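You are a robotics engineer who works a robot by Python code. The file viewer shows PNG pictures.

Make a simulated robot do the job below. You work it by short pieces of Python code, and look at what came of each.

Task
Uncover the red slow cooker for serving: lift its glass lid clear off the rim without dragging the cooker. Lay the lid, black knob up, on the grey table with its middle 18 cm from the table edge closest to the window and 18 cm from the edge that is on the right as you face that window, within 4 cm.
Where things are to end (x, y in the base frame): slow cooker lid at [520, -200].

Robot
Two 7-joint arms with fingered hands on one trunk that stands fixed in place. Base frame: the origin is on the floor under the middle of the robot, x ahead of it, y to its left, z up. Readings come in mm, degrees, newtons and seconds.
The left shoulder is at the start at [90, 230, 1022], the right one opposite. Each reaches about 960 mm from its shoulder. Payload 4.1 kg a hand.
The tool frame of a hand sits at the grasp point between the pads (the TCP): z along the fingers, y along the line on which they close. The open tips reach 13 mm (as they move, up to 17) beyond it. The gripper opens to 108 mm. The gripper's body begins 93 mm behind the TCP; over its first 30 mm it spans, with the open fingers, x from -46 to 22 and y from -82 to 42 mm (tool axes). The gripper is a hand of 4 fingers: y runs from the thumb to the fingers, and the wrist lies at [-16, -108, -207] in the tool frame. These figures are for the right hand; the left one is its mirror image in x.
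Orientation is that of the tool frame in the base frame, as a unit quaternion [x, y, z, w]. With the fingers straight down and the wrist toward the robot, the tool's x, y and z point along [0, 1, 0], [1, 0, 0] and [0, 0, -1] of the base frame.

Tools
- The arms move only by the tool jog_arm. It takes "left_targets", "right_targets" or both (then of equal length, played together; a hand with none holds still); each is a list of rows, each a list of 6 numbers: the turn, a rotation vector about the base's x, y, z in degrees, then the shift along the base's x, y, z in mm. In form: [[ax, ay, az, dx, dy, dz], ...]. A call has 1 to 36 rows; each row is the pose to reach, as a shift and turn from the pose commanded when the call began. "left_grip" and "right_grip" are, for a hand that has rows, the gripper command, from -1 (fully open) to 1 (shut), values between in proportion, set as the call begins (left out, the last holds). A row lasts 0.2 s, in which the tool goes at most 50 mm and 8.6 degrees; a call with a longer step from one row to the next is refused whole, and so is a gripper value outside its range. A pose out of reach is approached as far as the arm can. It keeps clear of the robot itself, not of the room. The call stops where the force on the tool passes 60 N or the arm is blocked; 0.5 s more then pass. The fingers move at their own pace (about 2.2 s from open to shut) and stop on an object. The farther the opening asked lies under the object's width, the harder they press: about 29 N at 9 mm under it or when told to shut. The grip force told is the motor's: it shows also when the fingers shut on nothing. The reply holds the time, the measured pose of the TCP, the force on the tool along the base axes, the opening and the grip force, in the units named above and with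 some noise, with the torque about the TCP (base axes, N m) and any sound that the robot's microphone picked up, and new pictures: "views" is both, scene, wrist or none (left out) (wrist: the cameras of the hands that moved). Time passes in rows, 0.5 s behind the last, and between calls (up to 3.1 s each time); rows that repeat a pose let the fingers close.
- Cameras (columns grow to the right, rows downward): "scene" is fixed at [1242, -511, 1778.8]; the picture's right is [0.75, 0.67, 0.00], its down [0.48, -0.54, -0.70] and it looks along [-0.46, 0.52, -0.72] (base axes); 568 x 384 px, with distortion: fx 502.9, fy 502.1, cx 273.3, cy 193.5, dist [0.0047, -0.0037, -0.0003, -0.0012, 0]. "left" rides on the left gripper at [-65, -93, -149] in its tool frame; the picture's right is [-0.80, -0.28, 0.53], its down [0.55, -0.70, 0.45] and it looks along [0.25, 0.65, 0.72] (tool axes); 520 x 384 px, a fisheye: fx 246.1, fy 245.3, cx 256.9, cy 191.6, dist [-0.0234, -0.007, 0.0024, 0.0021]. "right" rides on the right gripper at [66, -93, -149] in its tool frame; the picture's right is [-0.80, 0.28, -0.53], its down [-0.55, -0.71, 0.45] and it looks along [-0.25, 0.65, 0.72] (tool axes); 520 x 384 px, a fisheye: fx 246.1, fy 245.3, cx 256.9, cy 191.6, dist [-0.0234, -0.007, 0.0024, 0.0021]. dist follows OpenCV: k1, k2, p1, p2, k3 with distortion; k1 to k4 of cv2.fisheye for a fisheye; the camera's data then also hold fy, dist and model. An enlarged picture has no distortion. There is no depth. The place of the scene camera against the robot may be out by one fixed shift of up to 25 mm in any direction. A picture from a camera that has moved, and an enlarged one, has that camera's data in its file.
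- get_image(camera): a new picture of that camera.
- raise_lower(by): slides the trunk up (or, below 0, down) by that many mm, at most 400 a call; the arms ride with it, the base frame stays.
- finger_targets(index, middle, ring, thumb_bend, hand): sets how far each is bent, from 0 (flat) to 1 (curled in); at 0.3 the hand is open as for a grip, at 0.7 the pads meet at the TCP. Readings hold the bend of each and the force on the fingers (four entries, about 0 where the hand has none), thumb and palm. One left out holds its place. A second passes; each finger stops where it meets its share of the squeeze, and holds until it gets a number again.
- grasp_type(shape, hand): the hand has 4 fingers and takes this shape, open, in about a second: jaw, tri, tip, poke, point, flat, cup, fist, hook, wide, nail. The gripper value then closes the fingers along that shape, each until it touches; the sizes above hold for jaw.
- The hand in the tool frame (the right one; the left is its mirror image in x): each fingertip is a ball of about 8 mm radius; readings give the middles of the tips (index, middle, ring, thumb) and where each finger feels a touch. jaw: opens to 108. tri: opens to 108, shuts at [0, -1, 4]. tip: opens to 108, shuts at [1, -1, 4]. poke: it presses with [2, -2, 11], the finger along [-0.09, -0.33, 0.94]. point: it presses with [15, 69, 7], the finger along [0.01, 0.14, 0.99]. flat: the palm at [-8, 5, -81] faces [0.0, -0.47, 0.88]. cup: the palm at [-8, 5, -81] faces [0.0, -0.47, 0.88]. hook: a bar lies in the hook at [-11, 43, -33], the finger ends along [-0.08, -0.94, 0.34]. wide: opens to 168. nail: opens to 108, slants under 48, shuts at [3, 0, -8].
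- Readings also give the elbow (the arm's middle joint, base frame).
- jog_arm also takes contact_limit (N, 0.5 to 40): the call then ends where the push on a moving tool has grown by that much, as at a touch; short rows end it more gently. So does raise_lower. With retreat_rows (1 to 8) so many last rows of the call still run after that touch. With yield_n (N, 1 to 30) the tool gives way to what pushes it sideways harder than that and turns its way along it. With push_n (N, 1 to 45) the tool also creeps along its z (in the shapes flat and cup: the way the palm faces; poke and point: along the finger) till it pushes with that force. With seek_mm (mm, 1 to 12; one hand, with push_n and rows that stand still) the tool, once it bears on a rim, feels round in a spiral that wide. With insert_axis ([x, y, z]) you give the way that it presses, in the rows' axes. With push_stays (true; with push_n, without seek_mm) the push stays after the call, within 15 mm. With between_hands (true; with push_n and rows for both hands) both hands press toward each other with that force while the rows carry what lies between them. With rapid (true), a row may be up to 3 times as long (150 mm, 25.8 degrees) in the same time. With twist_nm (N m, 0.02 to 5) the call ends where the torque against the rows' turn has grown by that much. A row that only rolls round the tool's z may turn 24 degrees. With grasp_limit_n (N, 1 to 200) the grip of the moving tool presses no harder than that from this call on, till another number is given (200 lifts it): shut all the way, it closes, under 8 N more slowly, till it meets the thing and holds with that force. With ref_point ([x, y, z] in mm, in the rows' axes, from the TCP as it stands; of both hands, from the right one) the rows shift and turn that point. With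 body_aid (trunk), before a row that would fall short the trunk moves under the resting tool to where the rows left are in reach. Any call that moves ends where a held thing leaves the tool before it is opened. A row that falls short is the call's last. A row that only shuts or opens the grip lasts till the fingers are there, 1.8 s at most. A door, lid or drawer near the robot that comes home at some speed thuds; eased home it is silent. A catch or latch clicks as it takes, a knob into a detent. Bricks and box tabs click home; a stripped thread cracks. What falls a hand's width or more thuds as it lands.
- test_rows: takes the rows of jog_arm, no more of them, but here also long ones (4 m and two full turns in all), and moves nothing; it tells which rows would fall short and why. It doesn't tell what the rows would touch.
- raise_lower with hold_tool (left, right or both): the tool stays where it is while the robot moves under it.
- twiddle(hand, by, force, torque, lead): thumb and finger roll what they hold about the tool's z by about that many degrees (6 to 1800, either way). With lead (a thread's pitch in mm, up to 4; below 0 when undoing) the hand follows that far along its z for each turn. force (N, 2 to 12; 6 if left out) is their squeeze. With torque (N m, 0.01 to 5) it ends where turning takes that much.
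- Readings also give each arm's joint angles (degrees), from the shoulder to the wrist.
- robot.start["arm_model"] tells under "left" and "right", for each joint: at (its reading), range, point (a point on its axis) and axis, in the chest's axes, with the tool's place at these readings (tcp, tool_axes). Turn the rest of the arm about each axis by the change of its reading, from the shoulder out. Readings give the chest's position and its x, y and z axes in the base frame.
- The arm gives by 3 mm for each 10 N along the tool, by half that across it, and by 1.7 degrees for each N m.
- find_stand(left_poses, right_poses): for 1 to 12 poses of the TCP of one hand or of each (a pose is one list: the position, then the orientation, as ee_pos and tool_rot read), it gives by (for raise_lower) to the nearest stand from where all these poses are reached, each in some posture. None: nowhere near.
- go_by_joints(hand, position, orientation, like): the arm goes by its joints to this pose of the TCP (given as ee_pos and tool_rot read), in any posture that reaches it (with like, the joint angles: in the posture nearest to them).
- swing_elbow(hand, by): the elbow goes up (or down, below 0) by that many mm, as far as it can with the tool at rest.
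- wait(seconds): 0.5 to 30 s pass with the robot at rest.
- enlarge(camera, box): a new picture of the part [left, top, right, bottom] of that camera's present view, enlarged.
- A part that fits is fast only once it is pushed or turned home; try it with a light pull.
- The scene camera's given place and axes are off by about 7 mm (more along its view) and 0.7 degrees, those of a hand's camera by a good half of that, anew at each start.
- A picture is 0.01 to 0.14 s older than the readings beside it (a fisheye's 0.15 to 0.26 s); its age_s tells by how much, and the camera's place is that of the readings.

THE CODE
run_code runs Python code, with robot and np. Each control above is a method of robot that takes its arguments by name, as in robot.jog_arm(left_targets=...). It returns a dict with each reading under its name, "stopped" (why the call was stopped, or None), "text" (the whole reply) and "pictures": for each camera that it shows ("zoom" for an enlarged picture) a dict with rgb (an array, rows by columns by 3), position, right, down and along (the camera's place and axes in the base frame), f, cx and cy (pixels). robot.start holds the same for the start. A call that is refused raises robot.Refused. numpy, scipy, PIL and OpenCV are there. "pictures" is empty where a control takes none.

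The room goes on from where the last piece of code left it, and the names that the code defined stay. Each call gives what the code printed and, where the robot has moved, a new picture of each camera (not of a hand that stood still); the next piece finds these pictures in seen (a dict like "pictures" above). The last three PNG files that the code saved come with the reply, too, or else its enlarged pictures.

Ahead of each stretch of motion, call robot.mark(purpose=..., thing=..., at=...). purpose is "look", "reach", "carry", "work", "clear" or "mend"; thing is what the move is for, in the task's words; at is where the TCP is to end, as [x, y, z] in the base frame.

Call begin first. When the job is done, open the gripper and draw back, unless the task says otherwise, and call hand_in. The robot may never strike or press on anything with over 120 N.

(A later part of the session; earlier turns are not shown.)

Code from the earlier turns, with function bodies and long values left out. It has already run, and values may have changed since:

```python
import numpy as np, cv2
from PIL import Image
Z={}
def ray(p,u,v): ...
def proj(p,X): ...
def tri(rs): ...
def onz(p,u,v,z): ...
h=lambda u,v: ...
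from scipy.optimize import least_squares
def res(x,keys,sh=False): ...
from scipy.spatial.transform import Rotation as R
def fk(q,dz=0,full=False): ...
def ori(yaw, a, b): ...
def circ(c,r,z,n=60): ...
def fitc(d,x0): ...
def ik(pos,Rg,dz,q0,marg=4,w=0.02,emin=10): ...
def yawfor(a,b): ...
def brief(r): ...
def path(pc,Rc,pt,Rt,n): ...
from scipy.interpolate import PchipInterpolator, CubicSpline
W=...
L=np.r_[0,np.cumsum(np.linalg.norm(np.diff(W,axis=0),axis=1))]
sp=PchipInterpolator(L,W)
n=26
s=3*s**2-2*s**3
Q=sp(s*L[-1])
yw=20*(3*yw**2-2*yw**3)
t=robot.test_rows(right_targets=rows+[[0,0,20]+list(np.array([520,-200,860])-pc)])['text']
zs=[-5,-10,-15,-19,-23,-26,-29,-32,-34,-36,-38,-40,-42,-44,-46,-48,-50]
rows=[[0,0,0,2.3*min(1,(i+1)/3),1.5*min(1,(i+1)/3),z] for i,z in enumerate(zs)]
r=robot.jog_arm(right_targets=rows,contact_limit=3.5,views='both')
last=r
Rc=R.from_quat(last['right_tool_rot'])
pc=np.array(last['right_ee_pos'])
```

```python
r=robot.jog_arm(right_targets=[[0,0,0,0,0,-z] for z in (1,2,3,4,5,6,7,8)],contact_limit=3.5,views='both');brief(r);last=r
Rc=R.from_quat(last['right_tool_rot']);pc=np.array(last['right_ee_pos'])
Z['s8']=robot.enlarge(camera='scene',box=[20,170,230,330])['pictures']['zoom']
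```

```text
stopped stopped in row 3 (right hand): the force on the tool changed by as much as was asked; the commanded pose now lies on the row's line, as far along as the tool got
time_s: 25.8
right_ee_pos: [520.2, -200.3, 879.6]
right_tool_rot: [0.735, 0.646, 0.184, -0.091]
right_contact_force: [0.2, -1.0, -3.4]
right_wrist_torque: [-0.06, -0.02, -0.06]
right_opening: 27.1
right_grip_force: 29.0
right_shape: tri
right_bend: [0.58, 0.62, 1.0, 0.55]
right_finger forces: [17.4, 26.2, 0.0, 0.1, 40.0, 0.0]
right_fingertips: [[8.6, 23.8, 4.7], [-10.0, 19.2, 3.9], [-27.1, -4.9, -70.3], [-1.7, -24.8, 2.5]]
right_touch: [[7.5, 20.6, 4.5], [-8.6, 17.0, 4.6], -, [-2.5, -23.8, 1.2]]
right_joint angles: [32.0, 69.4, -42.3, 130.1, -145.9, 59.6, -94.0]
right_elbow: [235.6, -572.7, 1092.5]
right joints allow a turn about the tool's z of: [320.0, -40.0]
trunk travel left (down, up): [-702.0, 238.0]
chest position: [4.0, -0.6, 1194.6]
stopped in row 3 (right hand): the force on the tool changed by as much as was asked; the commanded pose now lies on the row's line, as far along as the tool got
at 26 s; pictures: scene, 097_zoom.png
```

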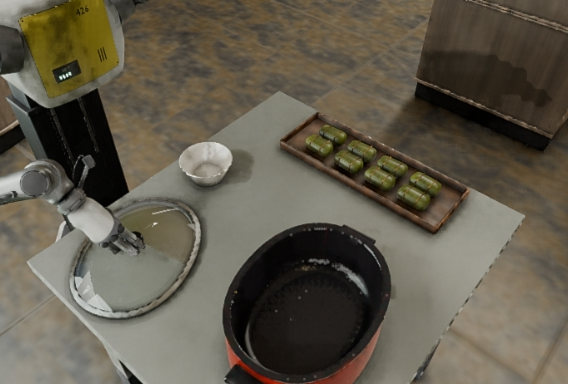

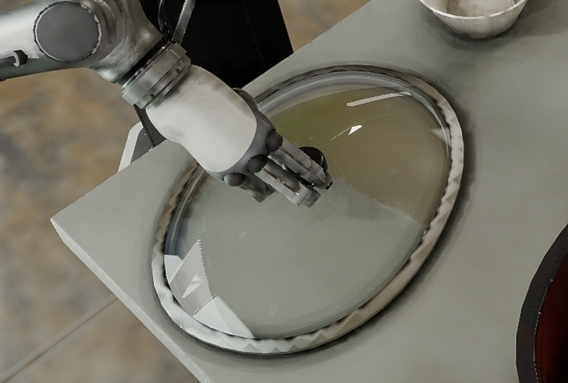

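```python
P8={k:robot.get_image(camera=k)['pictures'][k] for k in ('left','right')}
Image.fromarray(P8['right']['rgb'][140:384,30:430]).resize((1200,732),Image.LANCZOS).save('r8.png')
u,v=proj(P8['left'],[520,-200,830])[0]
Z['l8']=robot.enlarge(camera='left',box=[415,190,520,295])['pictures']['zoom']
Image.fromarray(Z['l8']['rgb']).resize((1040,1040),Image.LANCZOS).save('l8.png')
Image.fromarray(Z['s8']['rgb']).resize((1136,766),Image.LANCZOS).save('s8.png')
import os;print(sorted(os.listdir('.')))
```

```text
['.link', '.mark', '.new', '.shown', 'b_l1.png', 'b_r1.png', 'b_s0.png', 'big_left.png', 'big_right.png', 'big_scene.png', 'l8.png', 'now.json', 'o.png', 'pics', 'printed.txt', 'r8.png', 's8.png']
at 26 s; pictures: r8.png, l8.png, s8.png
```

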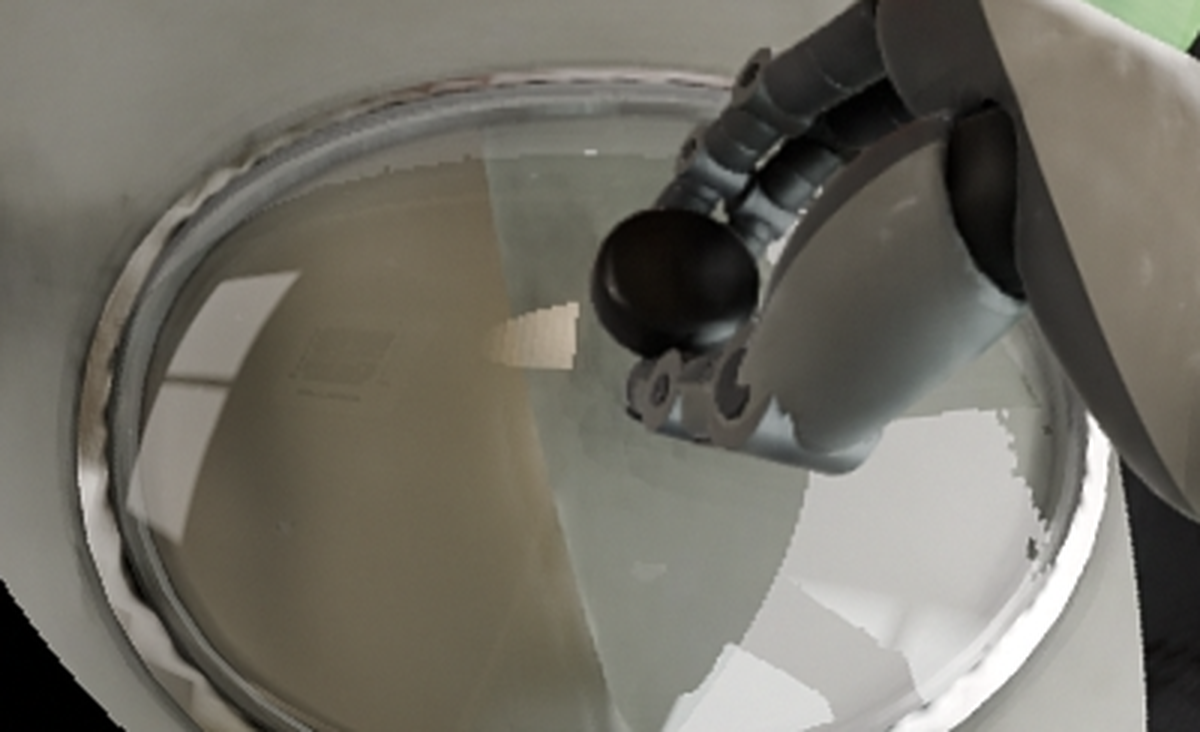

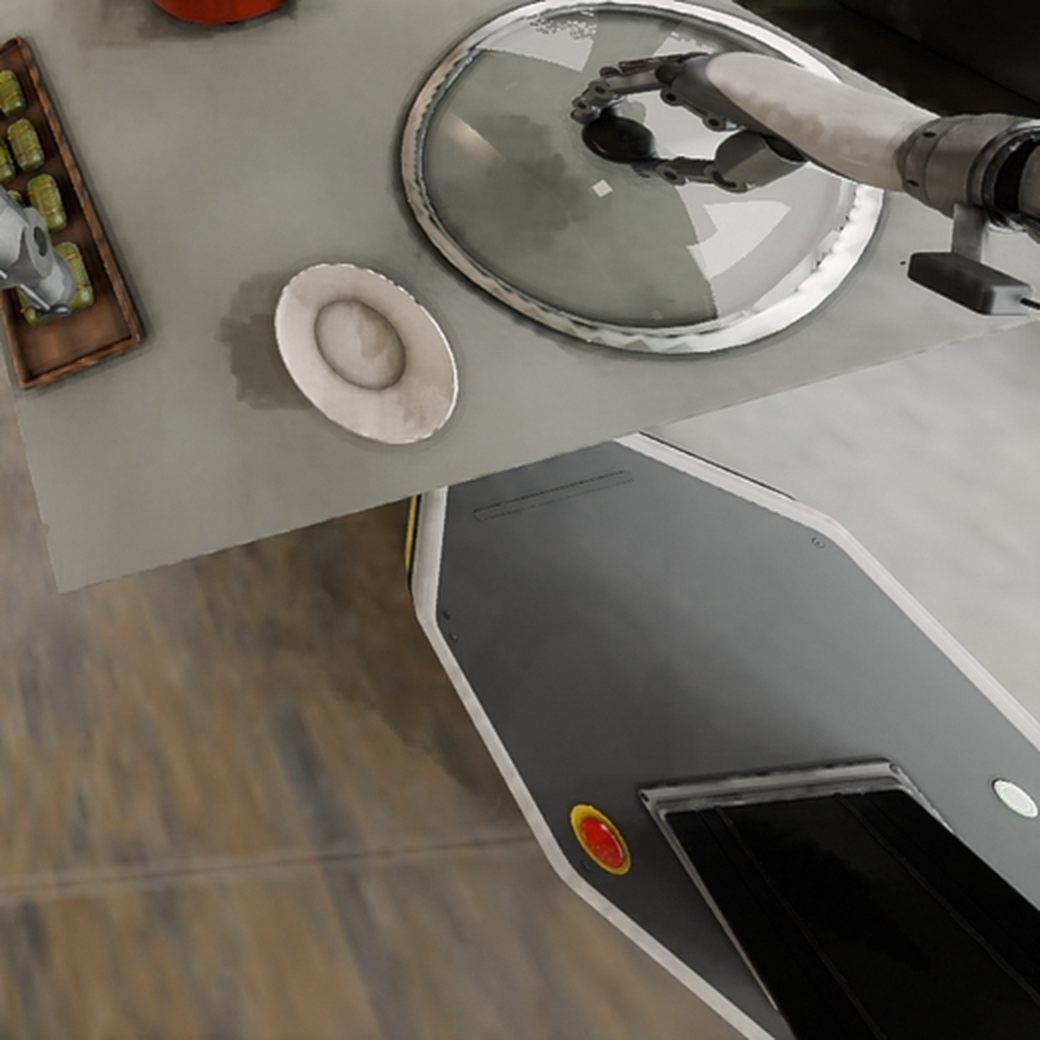

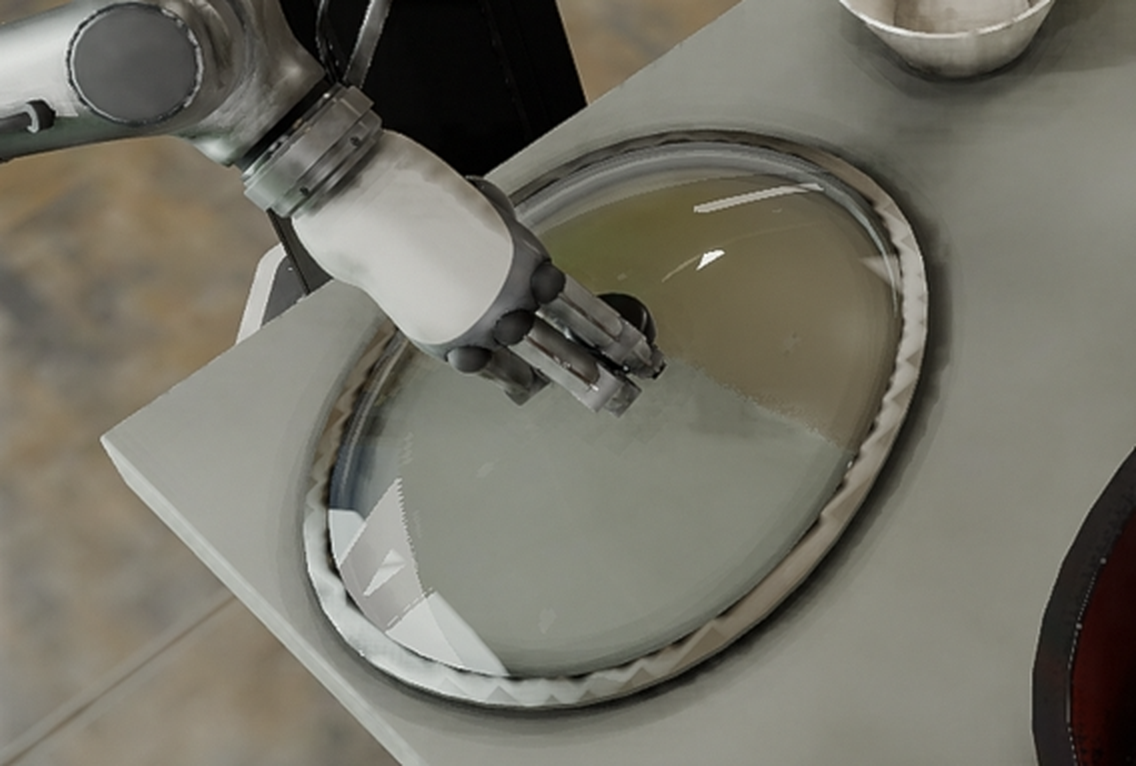

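```python
rp=[(190,725),(140,660),(100,585),(80,500),(78,420),(90,340),(120,270),(165,210),(215,172),(300,128),(400,94),(500,74),(600,68),(720,74),(1108,450),(1104,520),(1080,585),(1040,645),(990,695),(945,730)]
def fitlid(obs,x0):
    def f(x):
        Rl=R.from_euler('zyx',[x[3],x[4],x[5]],degrees=True).as_matrix();out=[]
        for o,d in obs:
            n=Rl[:,2];X=o+d*((x[:3]-o)@n)/(d@n);u=Rl.T@(X-x[:3])
            out.append((np.hypot(u[0]/141.5,u[1]/178.4)-1)*160)
        return out
    r=least_squares(f,x0);return r.x.round(1),np.std(r.fun).round(1)
o1=[ray(P8['right'],30+(u-1)/3,140+(v-1)/3) for u,v in rp]
print(fitlid(o1,[520,-200,835,27,0,0]))
lp=[(402,160),(412,105),(445,55),(490,17),(740,17),(800,48),(882,210),(862,260),(820,305),(760,340),(680,353),(600,345),(520,315),(455,265),(415,215)]
o2=[ray(Z['l8'],*h(*q)) for q in lp]
print(fitlid(o2,[520,-200,835,27,0,0]),fitlid(o1+o2,[520,-200,835,27,0,0]))
sp_=[(303,520),(318,420),(375,330),(520,190),(610,146),(700,130),(790,140),(865,172),(915,235),(928,310),(915,400),(865,500),(790,595),(700,665),(610,702),(520,708),(420,690),(350,645),(313,585)]
o3=[ray(Z['s8'],*h(*q)) for q in sp_]
print(fitlid(o3,[520,-200,835,27,0,0]))
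```

```text
(array([ 549.6, -202.5,  857.2,   54.7,   16.3,   -1.7]), np.float64(1.8))
(array([ 494.3, -159.2,  943.3,  -31. ,  -37.3,   16.5]), np.float64(1.1)) (array([ 5.205e+02, -1.928e+02,  8.382e+02,  2.390e+01, -7.000e-01,
       -1.600e+00]), np.float64(2.4))
(array([ 588.9, -215.2,  930.1,   53.4,  -13. ,    2.7]), np.float64(1.7))
at 26 s; pictures: none, as the robot has not moved
```

```python
r=robot.jog_arm(right_targets=[[0,0,0,0,0,-z] for z in (1.5,3,4,5,6,7)],contact_limit=8,views='both');brief(r);last=r
Rc=R.from_quat(last['right_tool_rot']);pc=np.array(last['right_ee_pos'])
Z['s9']=robot.enlarge(camera='scene',box=[20,170,230,330])['pictures']['zoom']
```

```text
stopped stopped in row 4 (right hand): the force on the tool changed by as much as was asked; the commanded pose now lies on the row's line, as far along as the tool got
time_s: 27.1
right_ee_pos: [521.6, -200.2, 878.7]
right_tool_rot: [0.736, 0.646, 0.182, -0.091]
right_contact_force: [0.7, 0.1, -2.2]
right_wrist_torque: [-0.11, -0.01, -0.03]
right_opening: 27.5
right_grip_force: 29.3
right_shape: tri
right_bend: [0.58, 0.62, 1.0, 0.55]
right_finger forces: [17.6, 26.7, 0.0, 0.1, 39.7, 0.0]
right_fingertips: [[8.6, 23.8, 4.7], [-10.0, 19.2, 3.9], [-27.1, -4.9, -70.3], [-1.5, -24.8, 2.0]]
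right_touch: [[7.8, 20.1, 4.3], [-8.9, 18.2, 4.8], -, [-1.8, -23.6, 2.8]]
right_joint angles: [32.0, 69.4, -42.3, 129.9, -145.8, 59.5, -94.1]
right_elbow: [234.1, -572.9, 1092.9]
right joints allow a turn about the tool's z of: [320.0, -40.0]
trunk travel left (down, up): [-702.0, 238.0]
chest position: [4.2, -0.4, 1194.6]
stopped in row 4 (right hand): the force on the tool changed by as much as was asked; the commanded pose now lies on the row's line, as far along as the tool got
at 27 s; pictures: scene, 103_zoom.png
```

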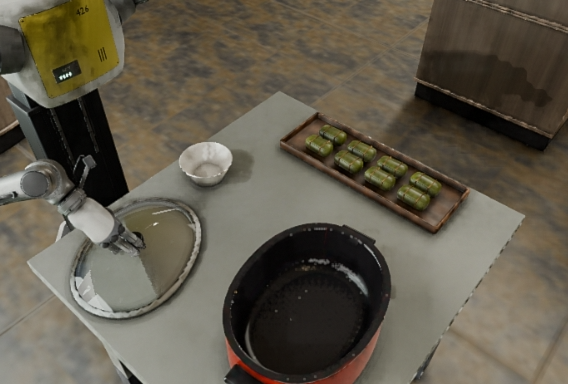

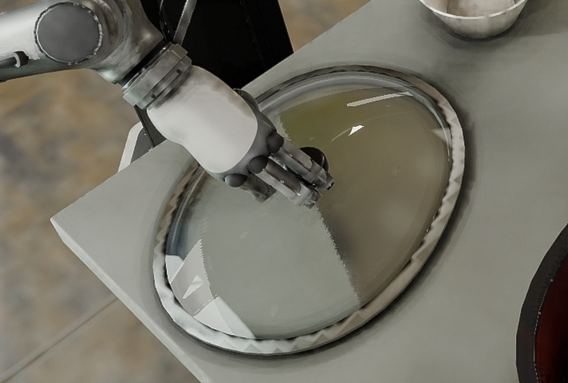

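```python
END=np.array([490,-250,1060.])
robot.mark(purpose='clear',thing='slow cooker lid',at=list(END))
r=robot.jog_arm(right_targets=[[0,0,0,0,0,0]],right_grip=-0.4);brief(r);last=r
if r['right_opening']>65:
    pc=np.array(r['right_ee_pos']);d=END-pc
    s=np.linspace(0,1,10)[1:];s=3*s**2-2*s**3
    k=np.clip((s-0.25)/0.75,0,1)**1.5
    rows=[[0,0,0,d[0]*a,d[1]*a,d[2]*b] for a,b in zip(k,s)]
    t=robot.test_rows(right_targets=rows)['text'];print(t)
    if 'every row' in t:
        r=robot.jog_arm(right_targets=rows,right_grip=-1,views='both');brief(r);last=r
        Z['sA']=robot.enlarge(camera='scene',box=[20,170,230,330])['pictures']['zoom']
        Z['sB']=robot.enlarge(camera='scene',box=[200,200,420,384])['pictures']['zoom']
```

```text
stopped None
time_s: 29.0
right_ee_pos: [521.1, -199.9, 878.7]
right_tool_rot: [0.735, 0.646, 0.184, -0.091]
right_contact_force: [0.1, -0.5, 1.6]
right_mean force: [-0.11, -0.2, 0.24]
right_wrist_torque: [0.0, 0.07, 0.0]
right_opening: 80.1
right_grip_force: 0.0
right_shape: tri
right_bend: [0.42, 0.42, 0.95, 0.38]
right_finger forces: [0.0, 0.0, 0.0, 0.1, 0.9, 0.0]
right_fingertips: [[9.8, 45.8, 5.4], [-9.2, 46.0, 3.9], [-26.1, -8.1, -59.7], [-6.1, -50.5, 1.8]]
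right_touch: [-, -, -, [-12.4, -56.6, 9.9]]
right_joint angles: [31.9, 69.4, -42.3, 129.9, -145.8, 59.4, -94.0]
right_elbow: [233.0, -571.5, 1091.5]
right joints allow a turn about the tool's z of: [320.0, -40.0]
trunk travel left (down, up): [-702.0, 238.0]
chest position: [6.0, -0.7, 1194.8]
every row is in reach
right fingertips at the last pose, as now bent (base frame): [[536.0, -246.0, 1064.0], [534.0, -263.0, 1058.0], [470.0, -295.0, 1104.0], [439.0, -247.0, 1050.0]]
stopped None
time_s: 31.2
right_ee_pos: [488.8, -248.8, 1059.1]
right_tool_rot: [0.735, 0.646, 0.184, -0.091]
right_contact_force: [-0.9, -0.2, 0.1]
right_wrist_torque: [0.01, 0.0, 0.02]
right_opening: 103.3
right_grip_force: 0.1
right_shape: tri
right_bend: [0.31, 0.3, 0.95, 0.31]
right_finger forces: [0.0, 0.1, 0.0, 0.0, 0.0, 0.1]
right_fingertips: [[10.0, 61.1, 5.1], [-8.7, 61.2, 3.8], [-26.1, -8.1, -59.7], [-7.5, -62.1, 1.9]]
right_joint angles: [40.7, 93.9, -28.8, 135.1, -112.0, 56.1, -100.0]
right_elbow: [173.7, -608.2, 1250.1]
right joints allow a turn about the tool's z of: [310.0, -20.0]
trunk travel left (down, up): [-702.0, 238.0]
chest position: [5.7, -0.9, 1194.8]
at 31 s; pictures: scene, right, 108_zoom.png, 109_zoom.png
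```

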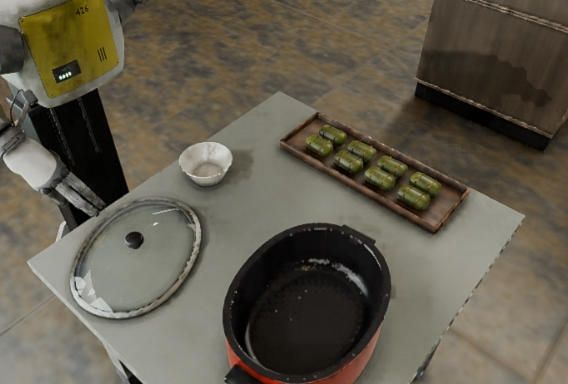

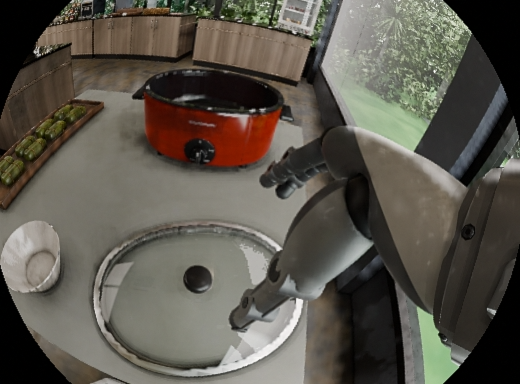

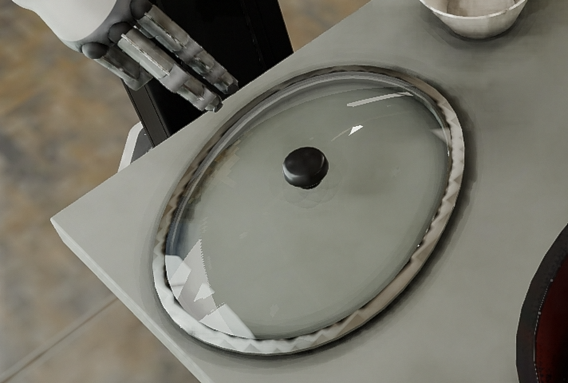

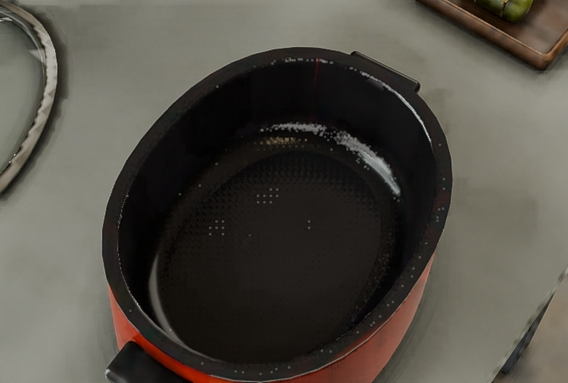

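```python
pr=seen['right'];pl=robot.get_image(camera='left')['pictures']['left']
print('knob',tri([ray(pr,198,279),ray(Z['sA'],306,168)]),onz(pr,198,279,882).round(),onz(Z['sA'],306,168,882).round())
print('window-side edge',[onz(pr,*q,822).round() for q in [(303,130),(308,260),(306,340),(303,375)]])
print('near edge',[onz(pr,*q,822).round() for q in [(10,297),(50,340),(100,371)]])
c=onz(Z['sA'],51,219,822);k=onz(Z['sA'],306,168,882);print('scene corner',c.round(),'lid middle from corner',(k-c).round())
```

```text
knob (array([ 525.88750799, -190.67763516,  881.38820729]), [7.5, 7.5]) [ 523. -198.  882.] [ 527. -183.  882.]
window-side edge [array([1154., -388.,  822.]), array([ 636., -387.,  822.]), array([ 473., -387.,  822.]), array([ 410., -386.,  822.])]
near edge [array([366., 149., 822.]), array([343.,  22., 822.]), array([339., -82., 822.])]
scene corner [ 344. -367.  822.] lid middle from corner [183. 184.  60.]
at 31 s; pictures: none, as the robot has not moved
```

Request:
hand_in()

```text
Handed in.
```

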